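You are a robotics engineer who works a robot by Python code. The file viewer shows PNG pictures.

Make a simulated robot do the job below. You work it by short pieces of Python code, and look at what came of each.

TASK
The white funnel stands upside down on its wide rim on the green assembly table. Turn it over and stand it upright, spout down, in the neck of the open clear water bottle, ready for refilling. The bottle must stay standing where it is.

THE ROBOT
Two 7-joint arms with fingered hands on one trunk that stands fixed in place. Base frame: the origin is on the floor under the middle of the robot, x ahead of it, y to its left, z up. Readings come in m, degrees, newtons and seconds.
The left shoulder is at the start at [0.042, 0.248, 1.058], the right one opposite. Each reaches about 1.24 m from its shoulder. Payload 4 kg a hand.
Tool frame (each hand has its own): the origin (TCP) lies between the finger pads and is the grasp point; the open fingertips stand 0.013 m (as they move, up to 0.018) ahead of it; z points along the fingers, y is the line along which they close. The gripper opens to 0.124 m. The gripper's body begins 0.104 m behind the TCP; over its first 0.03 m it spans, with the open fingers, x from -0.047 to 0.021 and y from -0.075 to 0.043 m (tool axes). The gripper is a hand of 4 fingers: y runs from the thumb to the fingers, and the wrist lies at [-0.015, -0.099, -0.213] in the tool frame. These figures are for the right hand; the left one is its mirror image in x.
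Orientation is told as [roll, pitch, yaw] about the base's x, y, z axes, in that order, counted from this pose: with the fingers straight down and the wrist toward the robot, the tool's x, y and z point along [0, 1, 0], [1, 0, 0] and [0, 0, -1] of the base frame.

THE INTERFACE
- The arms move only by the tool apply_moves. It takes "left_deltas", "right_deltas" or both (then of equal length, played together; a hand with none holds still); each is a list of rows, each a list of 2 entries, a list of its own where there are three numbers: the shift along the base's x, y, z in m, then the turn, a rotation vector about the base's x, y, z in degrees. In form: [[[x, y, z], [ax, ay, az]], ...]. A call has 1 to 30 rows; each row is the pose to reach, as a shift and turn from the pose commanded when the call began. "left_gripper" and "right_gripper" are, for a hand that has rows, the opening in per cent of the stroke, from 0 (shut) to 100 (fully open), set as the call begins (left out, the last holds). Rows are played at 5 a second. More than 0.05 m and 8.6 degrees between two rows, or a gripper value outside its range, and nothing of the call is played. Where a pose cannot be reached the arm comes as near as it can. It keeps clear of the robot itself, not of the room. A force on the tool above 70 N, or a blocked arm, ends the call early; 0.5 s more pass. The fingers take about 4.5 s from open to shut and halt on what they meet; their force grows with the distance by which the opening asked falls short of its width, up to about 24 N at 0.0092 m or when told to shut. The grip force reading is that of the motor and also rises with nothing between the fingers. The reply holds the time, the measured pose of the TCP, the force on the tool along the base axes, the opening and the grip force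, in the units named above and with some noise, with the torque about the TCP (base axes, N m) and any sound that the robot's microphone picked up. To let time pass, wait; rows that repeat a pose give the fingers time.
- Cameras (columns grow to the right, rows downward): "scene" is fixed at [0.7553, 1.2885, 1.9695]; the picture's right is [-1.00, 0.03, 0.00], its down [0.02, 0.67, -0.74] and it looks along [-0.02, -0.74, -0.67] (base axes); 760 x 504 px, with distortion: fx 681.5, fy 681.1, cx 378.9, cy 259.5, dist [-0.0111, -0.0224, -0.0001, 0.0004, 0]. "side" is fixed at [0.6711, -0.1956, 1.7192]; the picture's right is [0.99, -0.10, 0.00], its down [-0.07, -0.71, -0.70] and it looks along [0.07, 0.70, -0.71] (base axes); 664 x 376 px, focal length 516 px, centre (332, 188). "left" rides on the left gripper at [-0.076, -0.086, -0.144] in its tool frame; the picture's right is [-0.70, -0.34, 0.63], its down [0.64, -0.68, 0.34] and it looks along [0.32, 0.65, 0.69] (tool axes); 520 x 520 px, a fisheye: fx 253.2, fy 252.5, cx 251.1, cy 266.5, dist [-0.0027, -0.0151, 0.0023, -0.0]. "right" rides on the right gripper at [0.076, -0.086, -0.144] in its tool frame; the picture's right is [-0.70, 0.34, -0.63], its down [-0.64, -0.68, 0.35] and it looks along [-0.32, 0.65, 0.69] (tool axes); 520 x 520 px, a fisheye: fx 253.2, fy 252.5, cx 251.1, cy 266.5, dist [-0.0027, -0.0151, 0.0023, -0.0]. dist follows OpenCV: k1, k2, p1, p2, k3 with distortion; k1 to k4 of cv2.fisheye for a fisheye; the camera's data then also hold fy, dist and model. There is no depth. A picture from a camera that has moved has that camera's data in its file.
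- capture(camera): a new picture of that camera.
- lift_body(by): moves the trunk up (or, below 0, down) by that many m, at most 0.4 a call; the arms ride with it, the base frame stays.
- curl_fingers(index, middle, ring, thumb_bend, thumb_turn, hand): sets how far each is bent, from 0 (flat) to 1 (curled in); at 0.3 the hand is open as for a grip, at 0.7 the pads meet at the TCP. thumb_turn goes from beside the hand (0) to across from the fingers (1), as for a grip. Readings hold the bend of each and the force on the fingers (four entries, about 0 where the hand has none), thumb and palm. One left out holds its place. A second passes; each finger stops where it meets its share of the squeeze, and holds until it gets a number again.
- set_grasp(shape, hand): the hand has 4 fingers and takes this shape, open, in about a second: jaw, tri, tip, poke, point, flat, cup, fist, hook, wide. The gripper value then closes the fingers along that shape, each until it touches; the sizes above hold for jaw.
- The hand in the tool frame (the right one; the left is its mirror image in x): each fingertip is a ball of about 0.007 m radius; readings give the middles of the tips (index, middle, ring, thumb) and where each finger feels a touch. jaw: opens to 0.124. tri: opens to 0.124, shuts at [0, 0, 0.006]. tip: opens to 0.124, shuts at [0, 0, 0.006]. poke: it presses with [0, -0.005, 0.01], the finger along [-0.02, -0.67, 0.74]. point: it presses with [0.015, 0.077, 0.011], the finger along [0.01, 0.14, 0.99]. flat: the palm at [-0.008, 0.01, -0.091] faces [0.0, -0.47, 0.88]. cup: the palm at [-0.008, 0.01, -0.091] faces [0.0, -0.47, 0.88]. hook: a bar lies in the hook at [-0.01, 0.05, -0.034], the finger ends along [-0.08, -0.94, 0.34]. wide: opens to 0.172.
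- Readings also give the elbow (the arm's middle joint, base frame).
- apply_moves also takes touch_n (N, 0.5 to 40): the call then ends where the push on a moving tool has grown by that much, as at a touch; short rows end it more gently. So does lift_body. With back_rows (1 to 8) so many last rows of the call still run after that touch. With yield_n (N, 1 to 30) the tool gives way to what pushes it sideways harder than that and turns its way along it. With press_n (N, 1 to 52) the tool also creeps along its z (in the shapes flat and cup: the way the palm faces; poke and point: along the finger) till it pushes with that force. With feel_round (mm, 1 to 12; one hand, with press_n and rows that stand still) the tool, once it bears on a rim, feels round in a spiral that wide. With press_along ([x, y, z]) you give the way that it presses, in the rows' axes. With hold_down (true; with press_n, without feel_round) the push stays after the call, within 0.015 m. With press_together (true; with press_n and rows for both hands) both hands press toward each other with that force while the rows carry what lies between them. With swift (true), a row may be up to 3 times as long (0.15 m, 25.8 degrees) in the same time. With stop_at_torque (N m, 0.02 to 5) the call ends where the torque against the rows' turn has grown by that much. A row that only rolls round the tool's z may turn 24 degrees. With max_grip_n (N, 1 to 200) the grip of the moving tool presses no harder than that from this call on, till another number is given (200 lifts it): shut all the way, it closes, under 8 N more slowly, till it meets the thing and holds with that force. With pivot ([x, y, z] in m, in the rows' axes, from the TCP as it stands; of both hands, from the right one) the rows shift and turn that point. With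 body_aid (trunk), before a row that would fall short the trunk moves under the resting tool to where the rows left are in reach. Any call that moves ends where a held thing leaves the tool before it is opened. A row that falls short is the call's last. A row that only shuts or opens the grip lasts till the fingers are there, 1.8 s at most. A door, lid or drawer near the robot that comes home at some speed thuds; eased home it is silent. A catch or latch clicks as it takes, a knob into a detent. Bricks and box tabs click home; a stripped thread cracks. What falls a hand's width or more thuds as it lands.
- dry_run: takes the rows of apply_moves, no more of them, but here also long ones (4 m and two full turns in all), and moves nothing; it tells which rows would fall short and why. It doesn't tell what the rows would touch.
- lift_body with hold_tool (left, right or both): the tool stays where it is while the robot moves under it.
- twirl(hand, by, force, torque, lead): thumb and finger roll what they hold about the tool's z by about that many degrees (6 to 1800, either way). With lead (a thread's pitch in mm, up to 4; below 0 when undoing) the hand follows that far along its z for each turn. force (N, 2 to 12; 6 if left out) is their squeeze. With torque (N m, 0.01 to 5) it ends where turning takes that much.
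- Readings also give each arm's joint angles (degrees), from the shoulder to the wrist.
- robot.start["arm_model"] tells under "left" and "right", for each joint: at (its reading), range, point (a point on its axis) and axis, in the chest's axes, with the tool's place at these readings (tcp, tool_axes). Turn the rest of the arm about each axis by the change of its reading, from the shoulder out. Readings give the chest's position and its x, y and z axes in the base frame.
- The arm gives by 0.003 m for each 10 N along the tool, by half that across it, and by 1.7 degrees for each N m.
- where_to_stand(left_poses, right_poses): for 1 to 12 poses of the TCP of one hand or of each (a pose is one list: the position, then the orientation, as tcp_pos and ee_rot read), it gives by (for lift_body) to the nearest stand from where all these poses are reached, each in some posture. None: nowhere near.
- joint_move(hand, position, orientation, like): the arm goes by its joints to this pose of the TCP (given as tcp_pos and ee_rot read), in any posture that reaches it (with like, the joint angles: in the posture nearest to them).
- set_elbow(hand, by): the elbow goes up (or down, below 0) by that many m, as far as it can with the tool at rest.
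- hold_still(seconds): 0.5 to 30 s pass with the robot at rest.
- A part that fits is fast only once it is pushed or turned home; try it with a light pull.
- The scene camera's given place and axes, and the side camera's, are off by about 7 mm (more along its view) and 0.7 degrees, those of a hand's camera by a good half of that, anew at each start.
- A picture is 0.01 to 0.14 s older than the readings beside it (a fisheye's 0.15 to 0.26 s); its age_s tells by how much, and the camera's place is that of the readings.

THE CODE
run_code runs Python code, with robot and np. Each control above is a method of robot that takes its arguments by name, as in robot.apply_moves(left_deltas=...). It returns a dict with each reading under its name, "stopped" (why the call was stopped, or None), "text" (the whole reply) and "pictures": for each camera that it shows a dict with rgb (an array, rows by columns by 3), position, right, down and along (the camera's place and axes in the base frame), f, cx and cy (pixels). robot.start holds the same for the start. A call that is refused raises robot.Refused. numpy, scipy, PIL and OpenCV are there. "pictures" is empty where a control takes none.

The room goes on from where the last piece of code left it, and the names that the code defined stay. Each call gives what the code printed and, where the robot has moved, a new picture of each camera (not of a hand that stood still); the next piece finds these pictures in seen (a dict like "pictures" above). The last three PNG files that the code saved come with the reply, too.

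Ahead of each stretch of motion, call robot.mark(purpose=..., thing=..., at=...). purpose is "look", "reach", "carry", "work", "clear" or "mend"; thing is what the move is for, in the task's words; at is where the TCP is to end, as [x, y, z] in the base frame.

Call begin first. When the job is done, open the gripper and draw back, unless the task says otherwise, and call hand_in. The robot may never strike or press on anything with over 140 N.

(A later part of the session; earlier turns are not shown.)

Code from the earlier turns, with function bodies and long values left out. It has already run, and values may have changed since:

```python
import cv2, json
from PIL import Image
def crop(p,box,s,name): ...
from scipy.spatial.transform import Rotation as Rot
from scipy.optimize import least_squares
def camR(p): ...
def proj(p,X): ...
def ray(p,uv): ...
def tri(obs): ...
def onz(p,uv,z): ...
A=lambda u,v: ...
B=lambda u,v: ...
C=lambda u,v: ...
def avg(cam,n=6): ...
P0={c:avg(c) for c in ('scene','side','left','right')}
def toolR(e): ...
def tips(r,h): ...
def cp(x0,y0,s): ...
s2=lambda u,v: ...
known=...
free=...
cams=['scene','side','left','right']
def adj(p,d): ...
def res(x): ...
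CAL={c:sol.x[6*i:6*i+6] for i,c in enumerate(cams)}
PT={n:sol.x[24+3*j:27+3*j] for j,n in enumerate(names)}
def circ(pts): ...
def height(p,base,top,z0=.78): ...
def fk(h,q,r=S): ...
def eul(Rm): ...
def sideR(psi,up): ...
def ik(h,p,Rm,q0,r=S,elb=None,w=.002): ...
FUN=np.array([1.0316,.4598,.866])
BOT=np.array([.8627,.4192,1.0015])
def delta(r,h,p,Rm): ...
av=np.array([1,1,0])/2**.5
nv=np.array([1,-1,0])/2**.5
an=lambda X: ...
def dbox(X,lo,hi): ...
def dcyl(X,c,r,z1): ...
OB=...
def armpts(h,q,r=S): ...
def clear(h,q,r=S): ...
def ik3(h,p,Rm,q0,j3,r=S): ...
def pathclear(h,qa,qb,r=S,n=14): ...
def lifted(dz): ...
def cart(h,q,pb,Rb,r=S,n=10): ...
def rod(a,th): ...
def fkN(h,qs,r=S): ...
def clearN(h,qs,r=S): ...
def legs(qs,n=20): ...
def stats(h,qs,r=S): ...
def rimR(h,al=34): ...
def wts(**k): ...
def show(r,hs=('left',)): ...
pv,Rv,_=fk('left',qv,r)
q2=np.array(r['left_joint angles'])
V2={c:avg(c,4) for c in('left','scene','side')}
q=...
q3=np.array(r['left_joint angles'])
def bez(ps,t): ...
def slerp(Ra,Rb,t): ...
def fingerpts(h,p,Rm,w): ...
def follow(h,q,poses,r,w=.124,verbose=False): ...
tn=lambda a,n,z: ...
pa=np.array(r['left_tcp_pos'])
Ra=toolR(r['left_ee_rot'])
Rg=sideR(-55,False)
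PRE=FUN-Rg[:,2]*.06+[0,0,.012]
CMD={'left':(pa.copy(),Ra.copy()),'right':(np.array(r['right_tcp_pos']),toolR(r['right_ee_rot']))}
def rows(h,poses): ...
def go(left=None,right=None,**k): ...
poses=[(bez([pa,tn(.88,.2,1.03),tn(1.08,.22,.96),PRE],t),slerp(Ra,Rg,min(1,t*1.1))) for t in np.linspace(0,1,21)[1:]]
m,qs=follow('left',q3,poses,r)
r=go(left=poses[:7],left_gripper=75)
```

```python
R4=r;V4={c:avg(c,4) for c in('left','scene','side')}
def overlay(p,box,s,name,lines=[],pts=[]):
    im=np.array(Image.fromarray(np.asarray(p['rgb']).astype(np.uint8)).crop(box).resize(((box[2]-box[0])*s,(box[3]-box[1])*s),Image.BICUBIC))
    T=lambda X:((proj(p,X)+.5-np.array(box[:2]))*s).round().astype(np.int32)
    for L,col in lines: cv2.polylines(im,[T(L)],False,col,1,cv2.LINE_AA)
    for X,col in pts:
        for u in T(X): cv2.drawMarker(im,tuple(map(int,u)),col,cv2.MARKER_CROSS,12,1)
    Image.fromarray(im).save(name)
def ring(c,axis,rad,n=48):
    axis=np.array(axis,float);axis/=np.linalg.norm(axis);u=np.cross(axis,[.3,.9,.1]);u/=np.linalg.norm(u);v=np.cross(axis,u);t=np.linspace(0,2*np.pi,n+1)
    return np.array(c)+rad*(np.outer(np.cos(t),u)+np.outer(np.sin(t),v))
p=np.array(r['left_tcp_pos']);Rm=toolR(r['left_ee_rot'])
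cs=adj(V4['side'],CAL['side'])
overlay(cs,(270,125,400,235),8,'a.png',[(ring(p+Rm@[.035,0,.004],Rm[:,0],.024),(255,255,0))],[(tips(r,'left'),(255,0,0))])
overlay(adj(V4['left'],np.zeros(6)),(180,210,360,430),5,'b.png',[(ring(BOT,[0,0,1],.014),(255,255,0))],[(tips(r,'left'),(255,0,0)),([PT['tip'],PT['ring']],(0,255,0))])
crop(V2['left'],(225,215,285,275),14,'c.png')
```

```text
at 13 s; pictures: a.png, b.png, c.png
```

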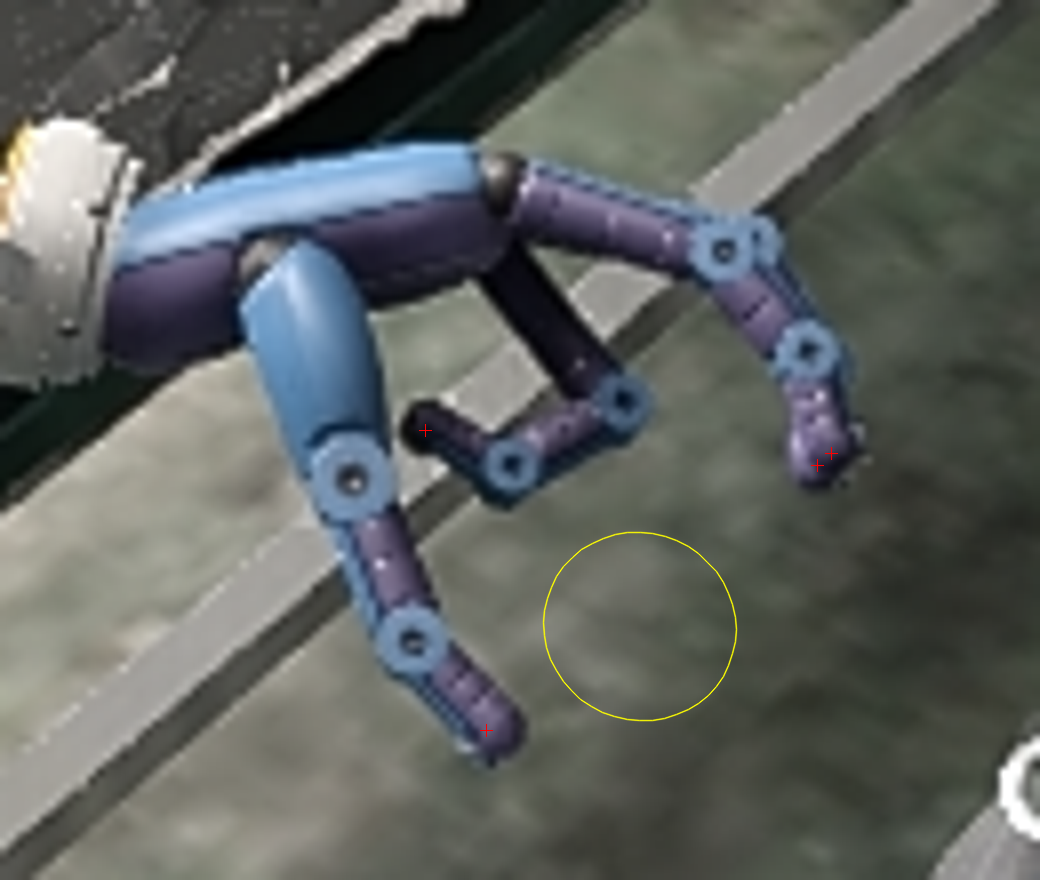

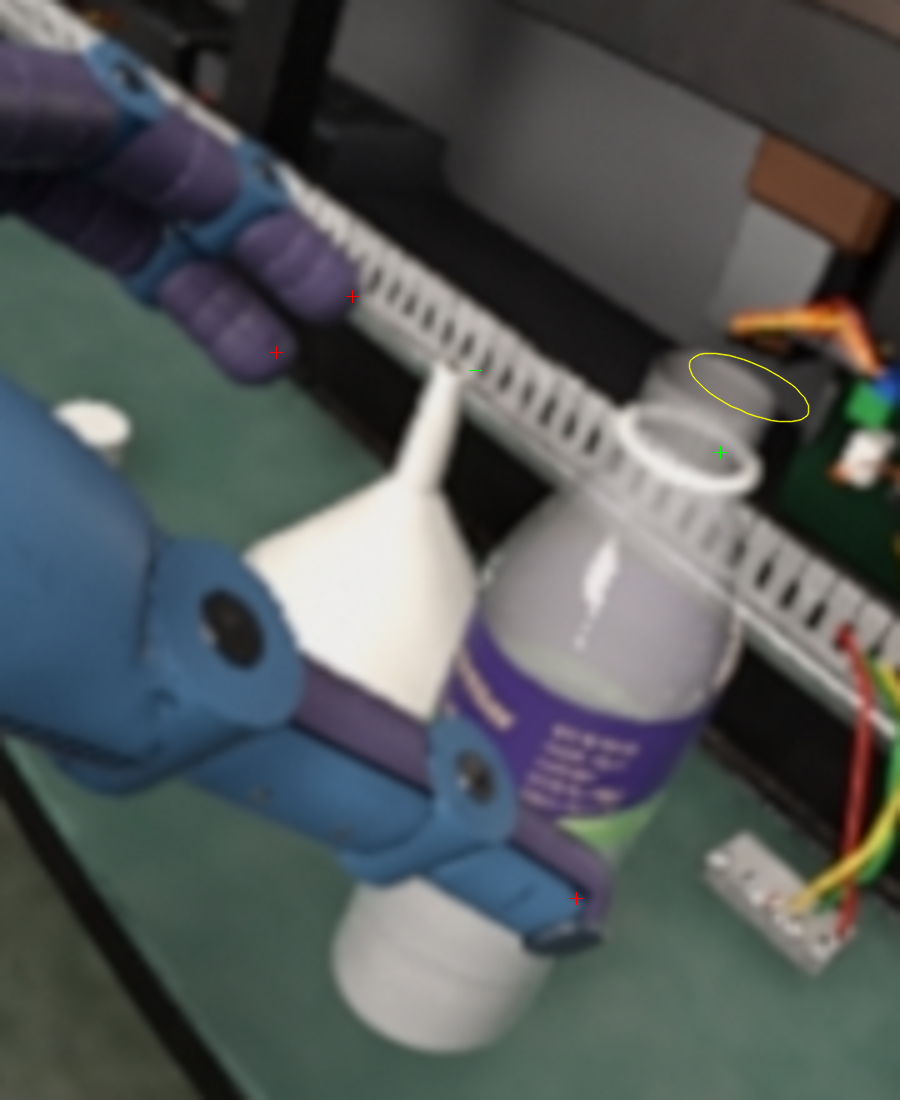

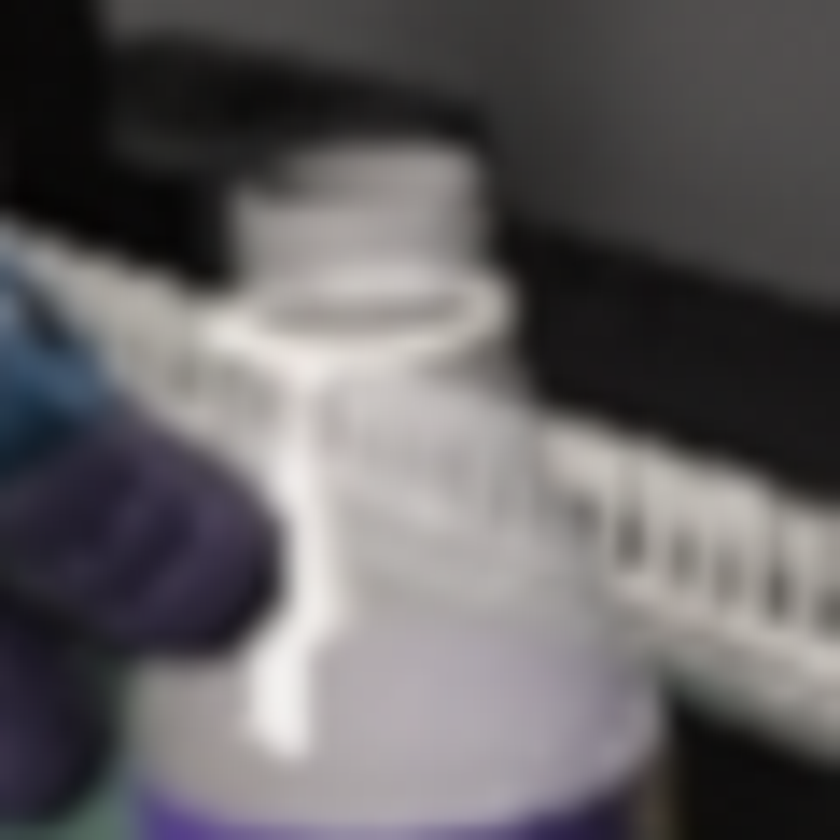

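```python
r=go(left=poses[7:],left_gripper=42);show(r);print(qs[-1].round(1),PRE)
R5=r;V5={c:avg(c,4) for c in('left','scene','side')}
pp=[(tips(r,'left'),(255,0,0)),([PT['tip'],PT['ring']],(0,255,0))]
overlay(V5['left'],(190,230,370,410),6,'a.png',[],pp)
overlay(adj(V5['side'],CAL['side']),(400,170,520,290),8,'b.png',[],pp)
overlay(adj(V5['scene'],CAL['scene']),(190,360,310,480),8,'c.png',[],pp)
```

```text
t 15.8 stopped None
  left_tcp_pos [0.998, 0.5097, 0.877]
  left_ee_rot [-90.2, -0.2, 34.9]
  left_contact_force [0.3, 0.4, 0.3]
  left_wrist_torque [-0.02, 0.0, -0.05]
  left_gripper_width 0.0531
  left_grasp_force 0.1
  left_shape tri
  left_bend [0.53, 0.53, 0.95, 0.53, 1.0]
  left_finger forces [0.0, 0.0, 0.0, 0.1, 0.0, 0.0]
  left_fingertips [[-0.0092, 0.0332, 0.0049], [0.0088, 0.0329, 0.0049], [0.0235, -0.0108, -0.0676], [-0.0002, -0.0354, 0.0067]]
  left_joint angles [44.4, 13.9, 26.6, 59.4, 72.8, -49.2, 14.8]
  left_elbow [0.3755, 0.3908, 0.8073]
  left joints allow a turn about the tool's z of [60.0, -110.0]
  trunk travel left (down, up) [-0.322, 0.156]
  chest position [-0.0118, 0.0014, 1.1639]
  chest axes [[0.9979, 0.0001, -0.0654], [-0.0002, 1.0, -0.0014], [0.0654, 0.0015, 0.9979]]
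[ 45.1  13.5  27.5  58.   72.  -49.8  14. ] [0.9972 0.5089 0.878 ]
at 16 s; pictures: scene, left, side, a.png, b.png, c.png
```

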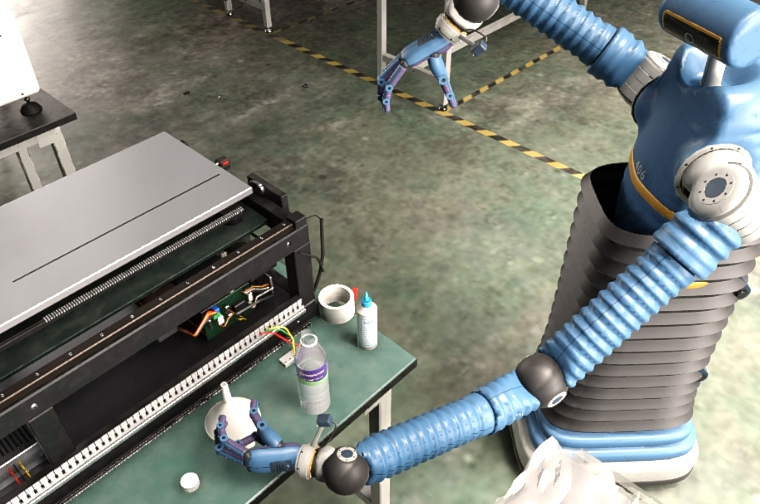

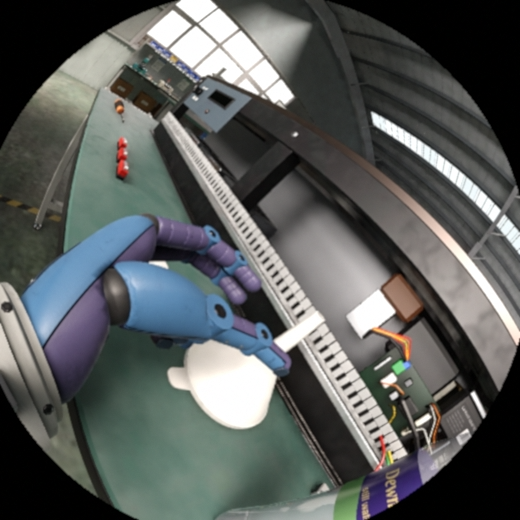

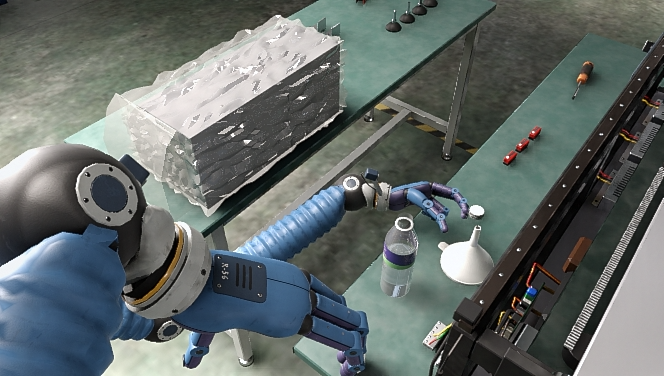

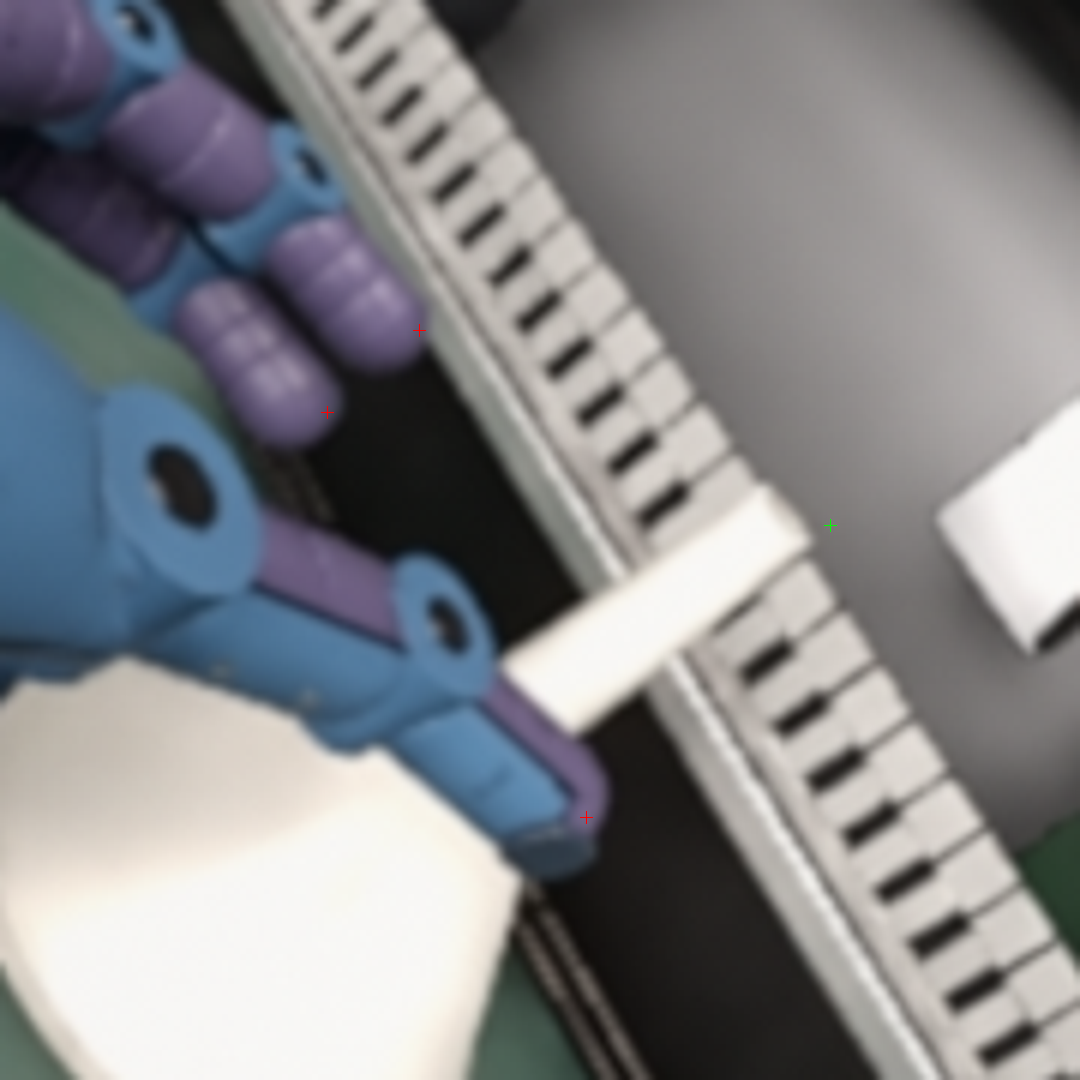

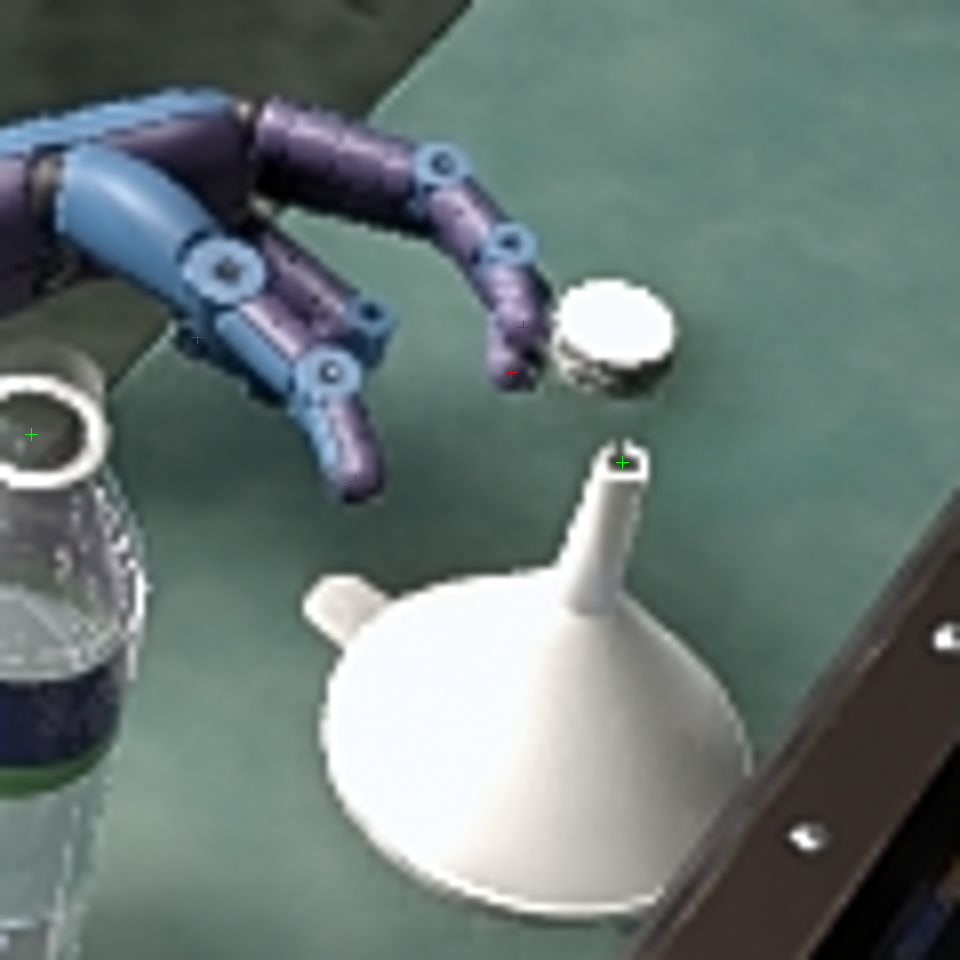

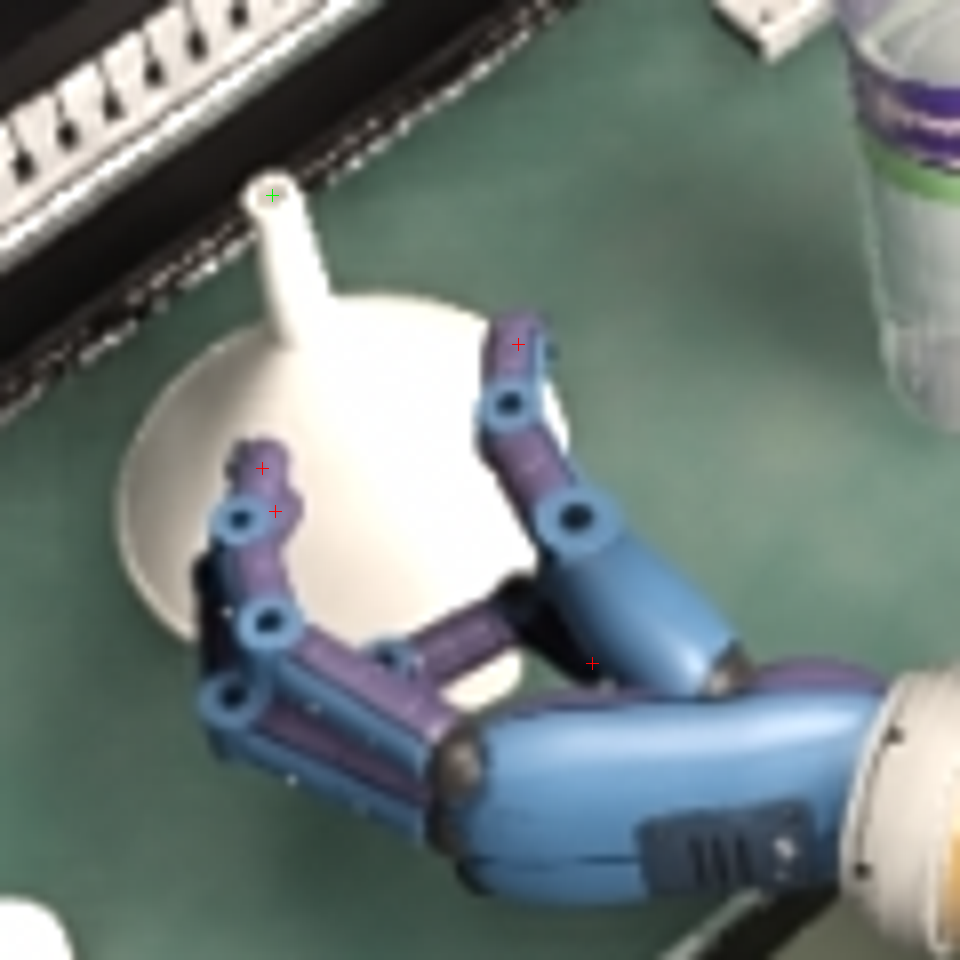

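```python
def adjc(p,d):
    M=camR(p).T;return adj(p,np.r_[M@d[:3],M@d[3:]])
VV={'0':P0,'2':V2,'4':V4,'5':V5}
l4=cp(180,210,5);l2=cp(225,215,14);l5=cp(190,230,6);d5=cp(400,170,8);c5=cp(190,360,8);d4=cp(270,125,8)
T4=tips(R4,'left');T5=tips(R5,'left')
KN=[('0',c,X,uv,1.2 if c in cams[:2] else 2) for c,X,uv in known]
KN+=[('4','left',T4[0],l4(320,287),.7),('4','left',T4[1],l4(256,346),.7),('4','side',T4[3],d4(497,731),.7),('4','side',T4[2],d4(425,427),.7),
('5','left',T5[0],l5(381,325),.7),('5','left',T5[1],l5(293,400),.7),('5','left',T5[3],l5(549,803),1.5),
('5','side',T5[3],d5(355,473),.5),('5','side',T5[1],d5(514,365),.5),('5','side',T5[0],d5(524,322),.7),('5','scene',T5[0],c5(261,465),.5),('5','scene',T5[3],c5(517,341),.5),('5','scene',T5[1],c5(275,508),.7)]
FR={n:[('0',c,uv,.4) for c,uv in v.items()] for n,v in free.items()}
FR['tip']+=[('4','left',l4(449,370),.8),('5','left',l5(785,514),.6)]
FR['ring']+=[('4','left',l4(689,450),.6),('2','left',l2(368,315),.6)]
FR['cap']+=[('4','left',l4(90,421),1.)]
FR['glue']+=[('2','left',(366.5,289),1),('4','left',(444,411),1)]
def bundle():
    global CC,PT
    def res(x):
        cam=lambda v,c:adjc(VV[v][c],x[6*cams.index(c):6*cams.index(c)+6]);r=[]
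        for i,c in enumerate(cams):
            k=1 if i<2 else .7
            r+=list(x[6*i:6*i+3]/(.005*k))+list(x[6*i+3:6*i+6]/np.radians(.45*k))
        for v,c,X,uv,s in KN: r+=list((proj(cam(v,c),X)[0]-uv)/s)
        for j,n in enumerate(FR):
            for v,c,uv,s in FR[n]: r+=list((proj(cam(v,c),x[24+3*j:27+3*j])[0]-uv)/s)
        return np.array(r)
    s=least_squares(res,np.r_[np.zeros(24),np.ravel([PT[n] for n in FR])],loss='soft_l1',x_scale=.01)
    CC={c:s.x[6*i:6*i+6] for i,c in enumerate(cams)};PT={n:s.x[24+3*j:27+3*j] for j,n in enumerate(FR)}
    print(s.fun.round(1));print(PT,CC)
bundle()
def funnel(tip,d,L=.053,H=.124):
    tip=np.array(tip);d=np.array(d,float);col=(255,0,255)
    return [(ring(tip,d,.006),col),(ring(tip+d*L,d,.0083),col),(ring(tip+d*H,d,.0583),col),(ring(tip+d*(L+.02),d,.0083+.0135),col)]
fl=funnel(PT['tip'],[0,0,-1])
overlay(adjc(V5['left'],CC['left']),(160,260,340,440),6,'a.png',fl,pp)
bl=[(ring(PT['ring']+[0,0,.017],[0,0,1],.014),(255,255,0)),(ring(PT['ring'],[0,0,1],.0165),(255,255,0))]
overlay(adjc(V4['left'],CC['left']),(225,265,345,365),9,'b.png',fl+bl,[])
overlay(adjc(V5['side'],CC['side']),(385,205,505,295),9,'c.png',fl+bl,[])
```

```text
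[-0.  -1.4 -0.8 -0.1 -0.  -0.2 -0.4 -0.4  1.3 -0.6 -0.3  0.1  0.8  0.3 -0.3 -0.1  1.8  0.8  0.2  0.2 -1.9  0.4 -0.6 -0.6  0.1 -0.3  0.7 -0.   0.1  0.1 -0.1
 -0.1 -0.1  0.   0.2  0.1 -0.4 -2.2 -0.2 -0.2  0.4  0.7 -0.3  0.1 -0.3  0.5  0.1  0.4  0.2 -1.   0.2 -1.3 -0.5 -1.8 -0.3 -1.1 -0.2 -2.   0.7  0.7 -2.4 -0.2
 -1.8 -0.8  0.3 -0.1  0.4 -1.  -0.1  0.8 -0.1  0.2  0.3  1.  -0.5  0.7  0.1  0.2  0.2 -0.2  0.1 -0.2 -0.2 -0.2 -0.3  0.3  0.1 -0.3 -0.1  0.6 -0.1 -0.6  0.8
 -0.4  0.1  0.8 -0.2  0.1 -0.1  0.7  0.1  0.2  0.1 -0.8  0.9 -0.1 -1.8  0.3 -0.6 -0.3 -0.5 -0.6  0.3  0.7 -0.4  1.3  0.6  0.6  0.4 -0.3  0.4 -1.8 -0.6 -0.9
  0.2  0.9 -0.3  0.6 -0.8  0.   0.  -0.6 -0.2 -0.3  0.6 -0.1 -0.5  0.  -1.7  2.4  1.7  1.9  0.9 -0.6  2.  -1.7]
{'tip': array([1.0318, 0.4601, 0.9049]), 'ring': array([0.8627, 0.4193, 0.9831]), 'cap': array([1.0943, 0.6009, 0.7951]), 'tab': array([0.9912, 0.515 , 0.7819]), 'glue': array([0.7504, 0.2564, 0.9477]), 'corner': array([0.6403, 0.3009, 0.7749]), 'tape': array([0.8194, 0.1502, 0.8291])} {'scene': array([-0.0002, -0.0068, -0.0038, -0.0005, -0.0001, -0.0018]), 'side': array([-0.0019, -0.0019,  0.0063, -0.005 , -0.0021,  0.001 ]), 'left': array([ 0.0029,  0.001 , -0.0012, -0.0008,  0.0099,  0.0043]), 'right': array([ 0.0006,  0.0008, -0.0068,  0.002 , -0.0031, -0.0033])}
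at 16 s; pictures: a.png, b.png, c.png
```

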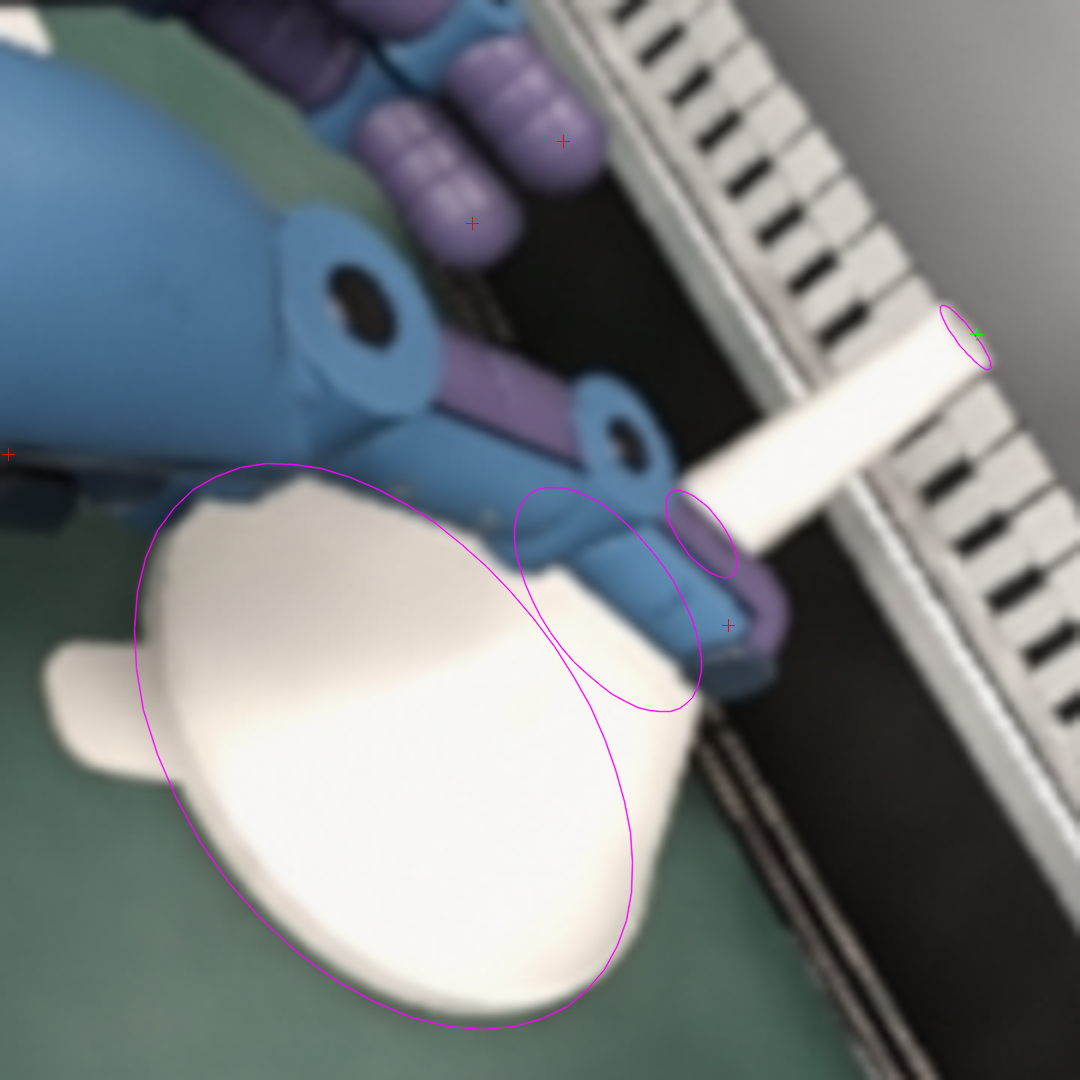

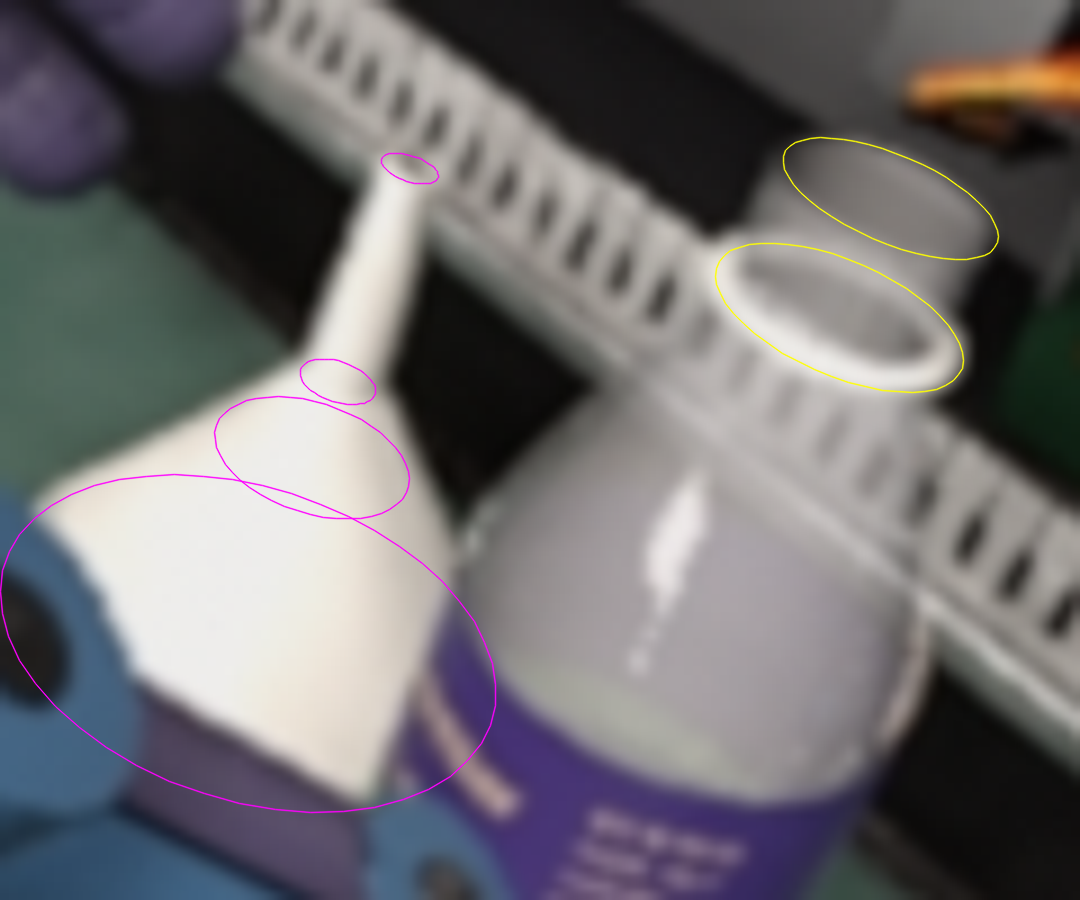

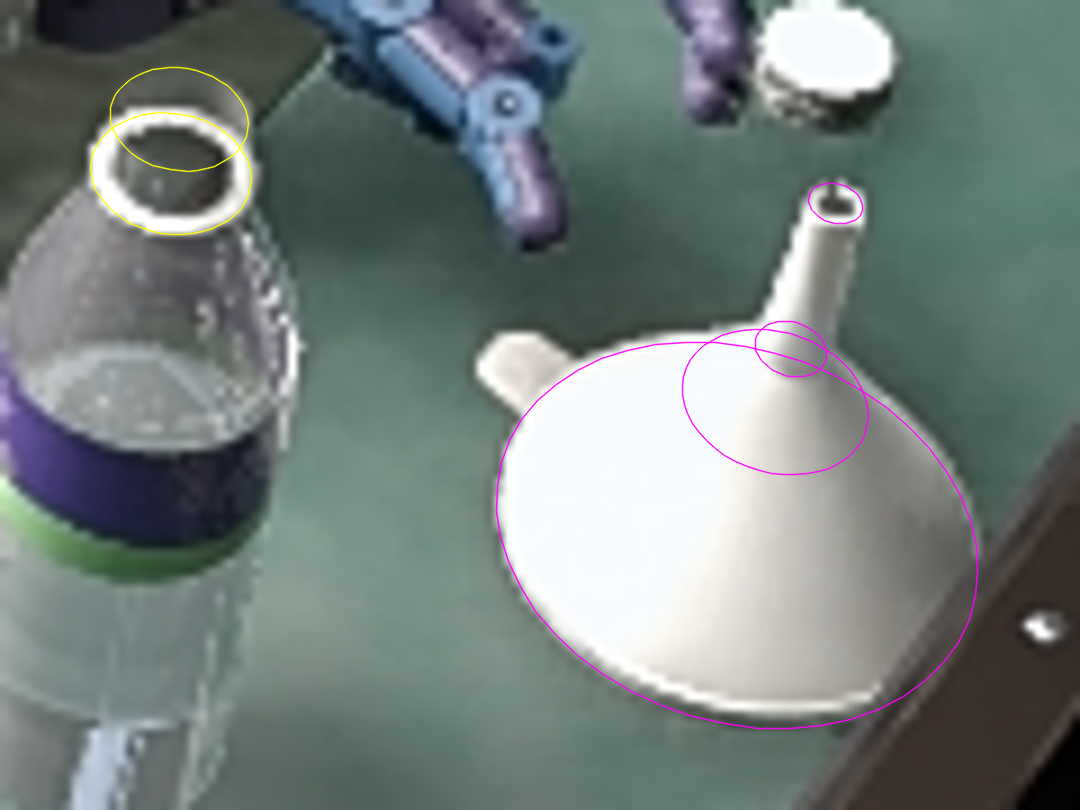

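```python
BOT=PT['ring']+[0,0,.0175]
G=np.array([*PT['tip'][:2],.8665])-Rg[:,2]*.0045+Rg[:,1]*.0005
robot.mark(purpose='reach',thing='white funnel',at=G.tolist())
ease=lambda n:[.5-.5*np.cos(np.pi*(i+1)/n) for i in range(n)]
r=go(left=[(bez([PRE,(PRE+G)/2-[0,0,.004],G],t),Rg) for t in ease(7)],left_gripper=24);show(r);print(G)
def look(cs=('left','scene','side'),n=4): return {c:adjc(avg(c,n),CC[c]) for c in cs}
W=look();pp=[(tips(r,'left'),(255,0,0))];fl=funnel(PT['tip'],[0,0,-1],L=.051)
overlay(W['left'],(190,280,350,440),6,'a.png',fl,pp)
overlay(W['side'],(420,195,510,285),10,'b.png',fl,pp)
overlay(W['scene'],(190,370,280,460),10,'c.png',fl,pp)
print((np.array([*PT['tip'][:2],.866])-r['left_tcp_pos'])@toolR(r['left_ee_rot']))
```

```text
t 17.4 stopped None
  left_tcp_pos [1.0304, 0.4642, 0.8665]
  left_ee_rot [-90.1, -0.2, 35.2]
  left_contact_force [0.5, 0.7, 0.1]
  left_wrist_torque [-0.02, 0.02, -0.01]
  left_gripper_width 0.0296
  left_grasp_force 0.0
  left_shape tri
  left_bend [0.61, 0.6, 0.95, 0.61, 1.0]
  left_finger forces [0.1, 0.0, 0.1, 0.1, 0.0, 0.0]
  left_fingertips [[-0.0097, 0.0207, 0.0046], [0.0095, 0.0222, 0.0042], [0.0242, -0.0106, -0.0669], [0.0002, -0.0216, 0.0076]]
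  left_joint angles [46.6, 11.2, 25.3, 55.8, 72.2, -46.0, 12.1]
  left_elbow [0.3958, 0.3666, 0.8152]
  left joints allow a turn about the tool's z of [50.0, -100.0]
  trunk travel left (down, up) [-0.322, 0.156]
  chest position [-0.0117, 0.0012, 1.1639]
  chest axes [[0.9979, 0.0, -0.0654], [-0.0001, 1.0, -0.0013], [0.0654, 0.0013, 0.9979]]
[1.0296 0.4641 0.8665]
[ 0.0005 -0.0012  0.0041]
at 17 s; pictures: scene, left, side, a.png, b.png, c.png
```

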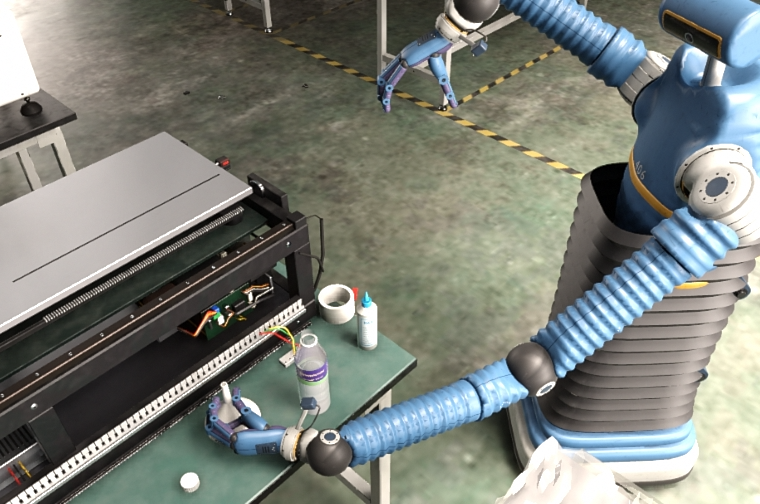

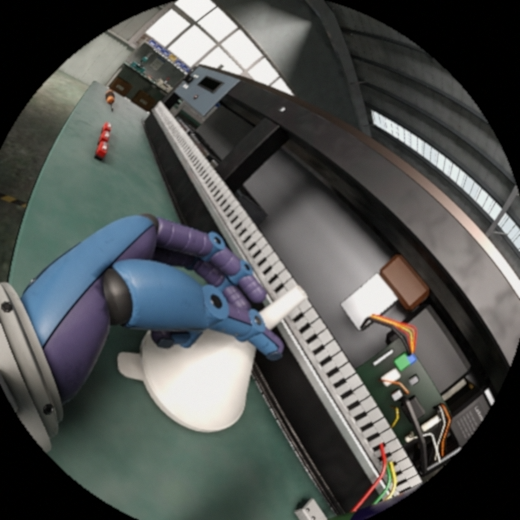

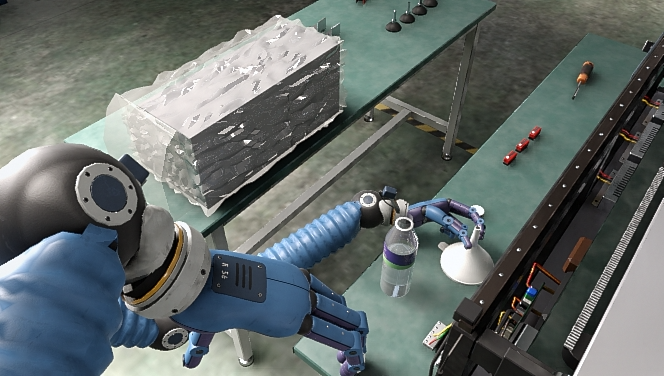

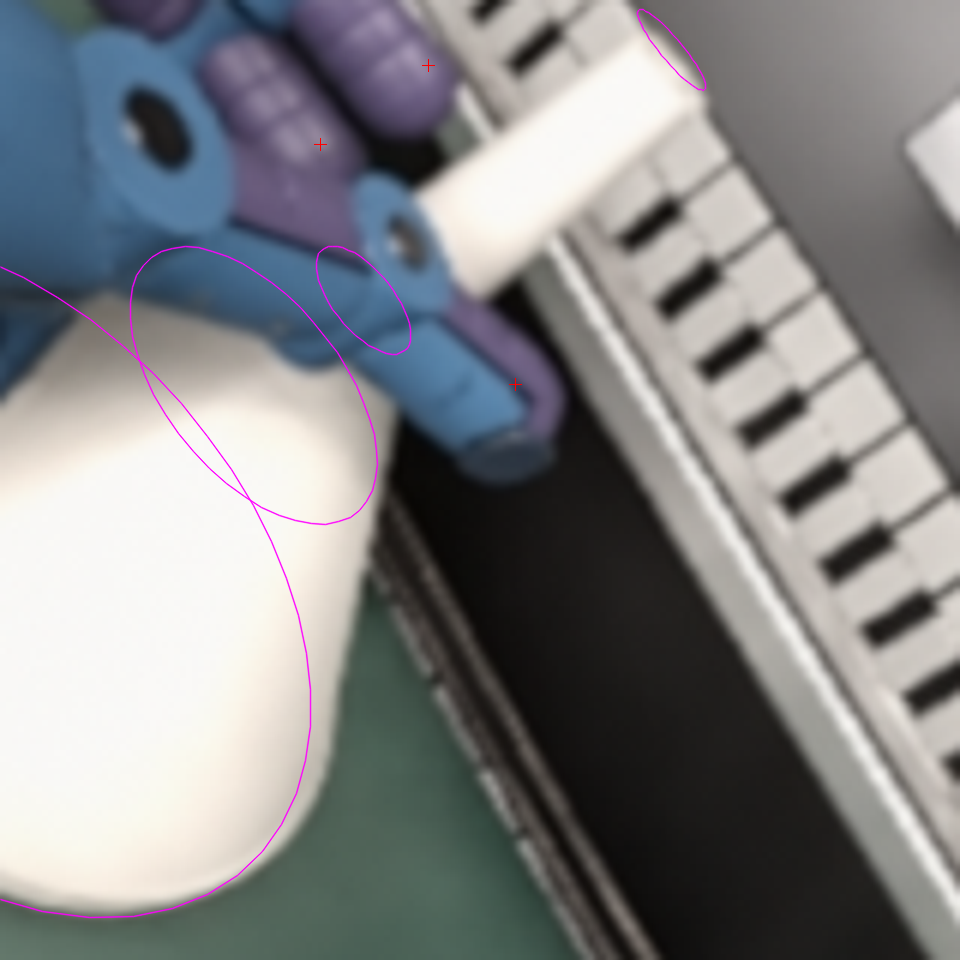

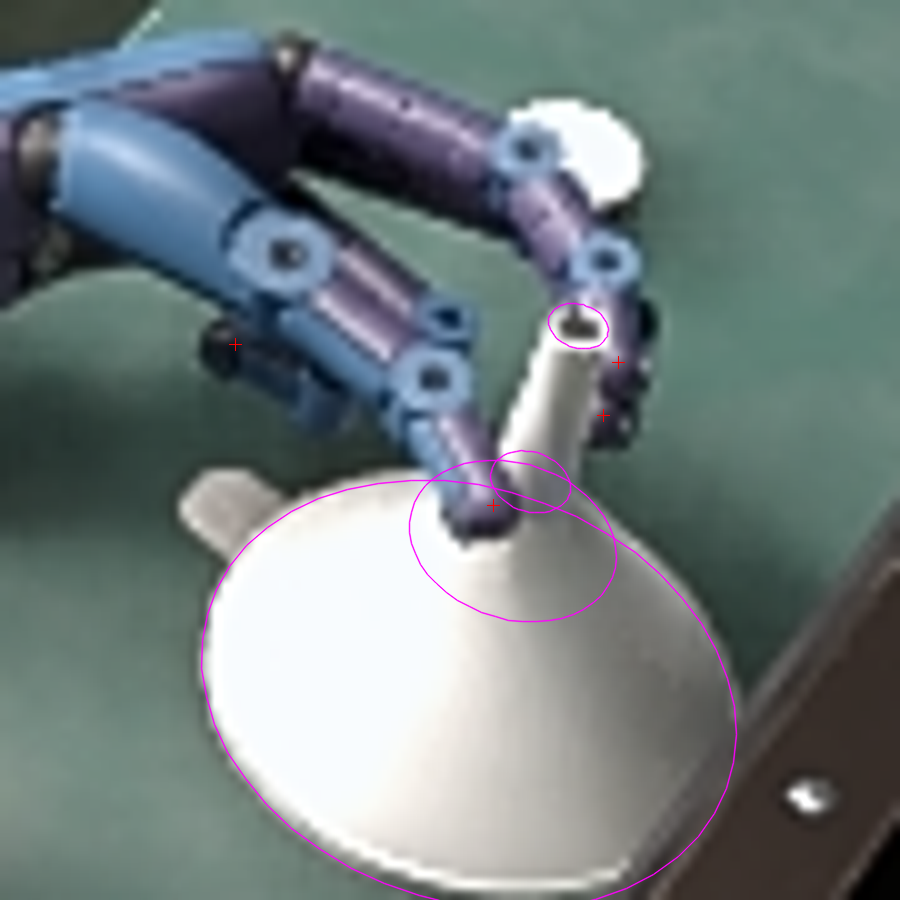

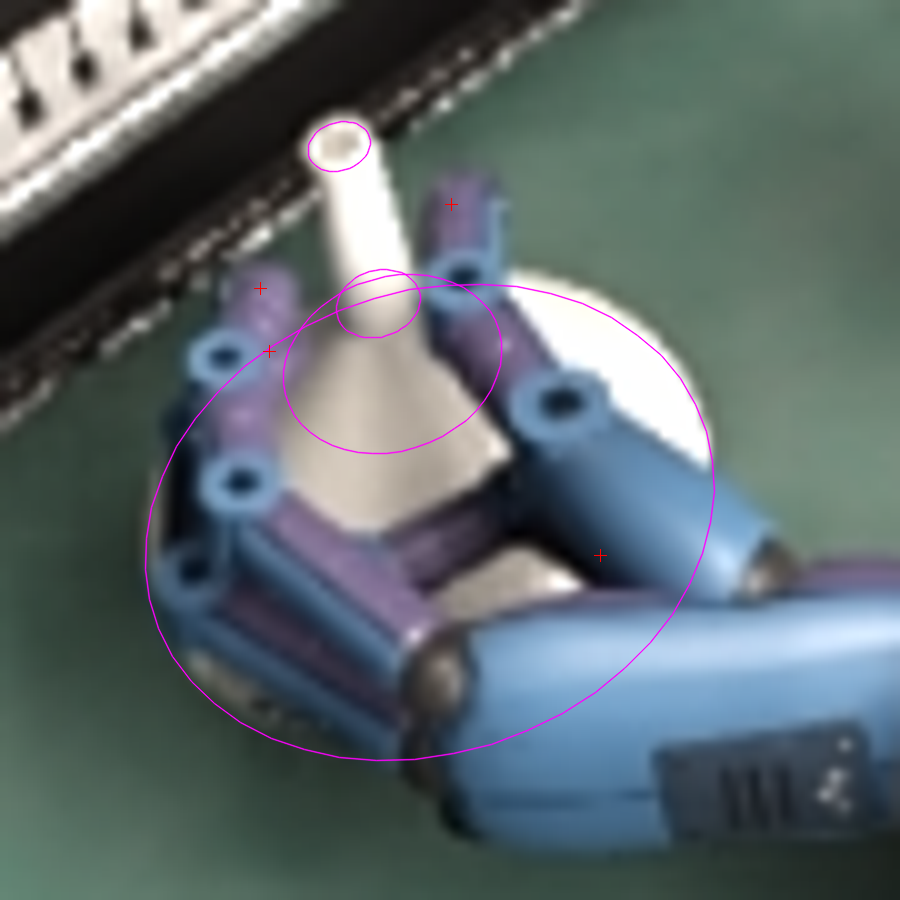

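```python
r=go(left=[(G,Rg)],left_gripper=0,max_grip_n=12);show(r)
W=look();pp=[(tips(r,'left'),(255,0,0))]
overlay(W['left'],(110,260,350,440),4,'a.png',fl,pp)
overlay(W['side'],(420,195,510,285),8,'b.png',fl,pp)
overlay(W['scene'],(190,370,280,460),8,'c.png',fl,pp)
```

```text
t 18.9 stopped None
  left_tcp_pos [1.0303, 0.4641, 0.8665]
  left_ee_rot [-90.1, -0.2, 35.2]
  left_contact_force [0.1, 0.3, 0.6]
  left_mean force [-0.13, 0.1, 0.12]
  left_wrist_torque [-0.01, 0.01, -0.01]
  left_gripper_width 0.0157
  left_grasp_force 11.7
  left_shape tri
  left_bend [0.65, 0.65, 0.99, 0.65, 1.0]
  left_finger forces [5.6, 4.4, 0.0, 0.0, 10.2, 0.0]
  left_fingertips [[-0.0078, 0.0151, 0.0048], [0.0084, 0.0146, 0.0034], [0.0238, -0.0097, -0.074], [-0.0002, -0.0146, 0.0065]]
  left_touch [[-0.0078, 0.0103, 0.0062], [0.0088, 0.01, 0.0047], None, [0.0, -0.0066, 0.0027]]
  left_joint angles [46.6, 11.2, 25.3, 55.8, 72.2, -46.0, 12.1]
  left_elbow [0.3958, 0.3666, 0.8152]
  left joints allow a turn about the tool's z of [50.0, -100.0]
  trunk travel left (down, up) [-0.322, 0.156]
  chest position [-0.0118, 0.0012, 1.1639]
  chest axes [[0.9979, -0.0001, -0.0653], [0.0, 1.0, -0.0013], [0.0653, 0.0013, 0.9979]]
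at 19 s; pictures: scene, left, side, a.png, b.png, c.png
```

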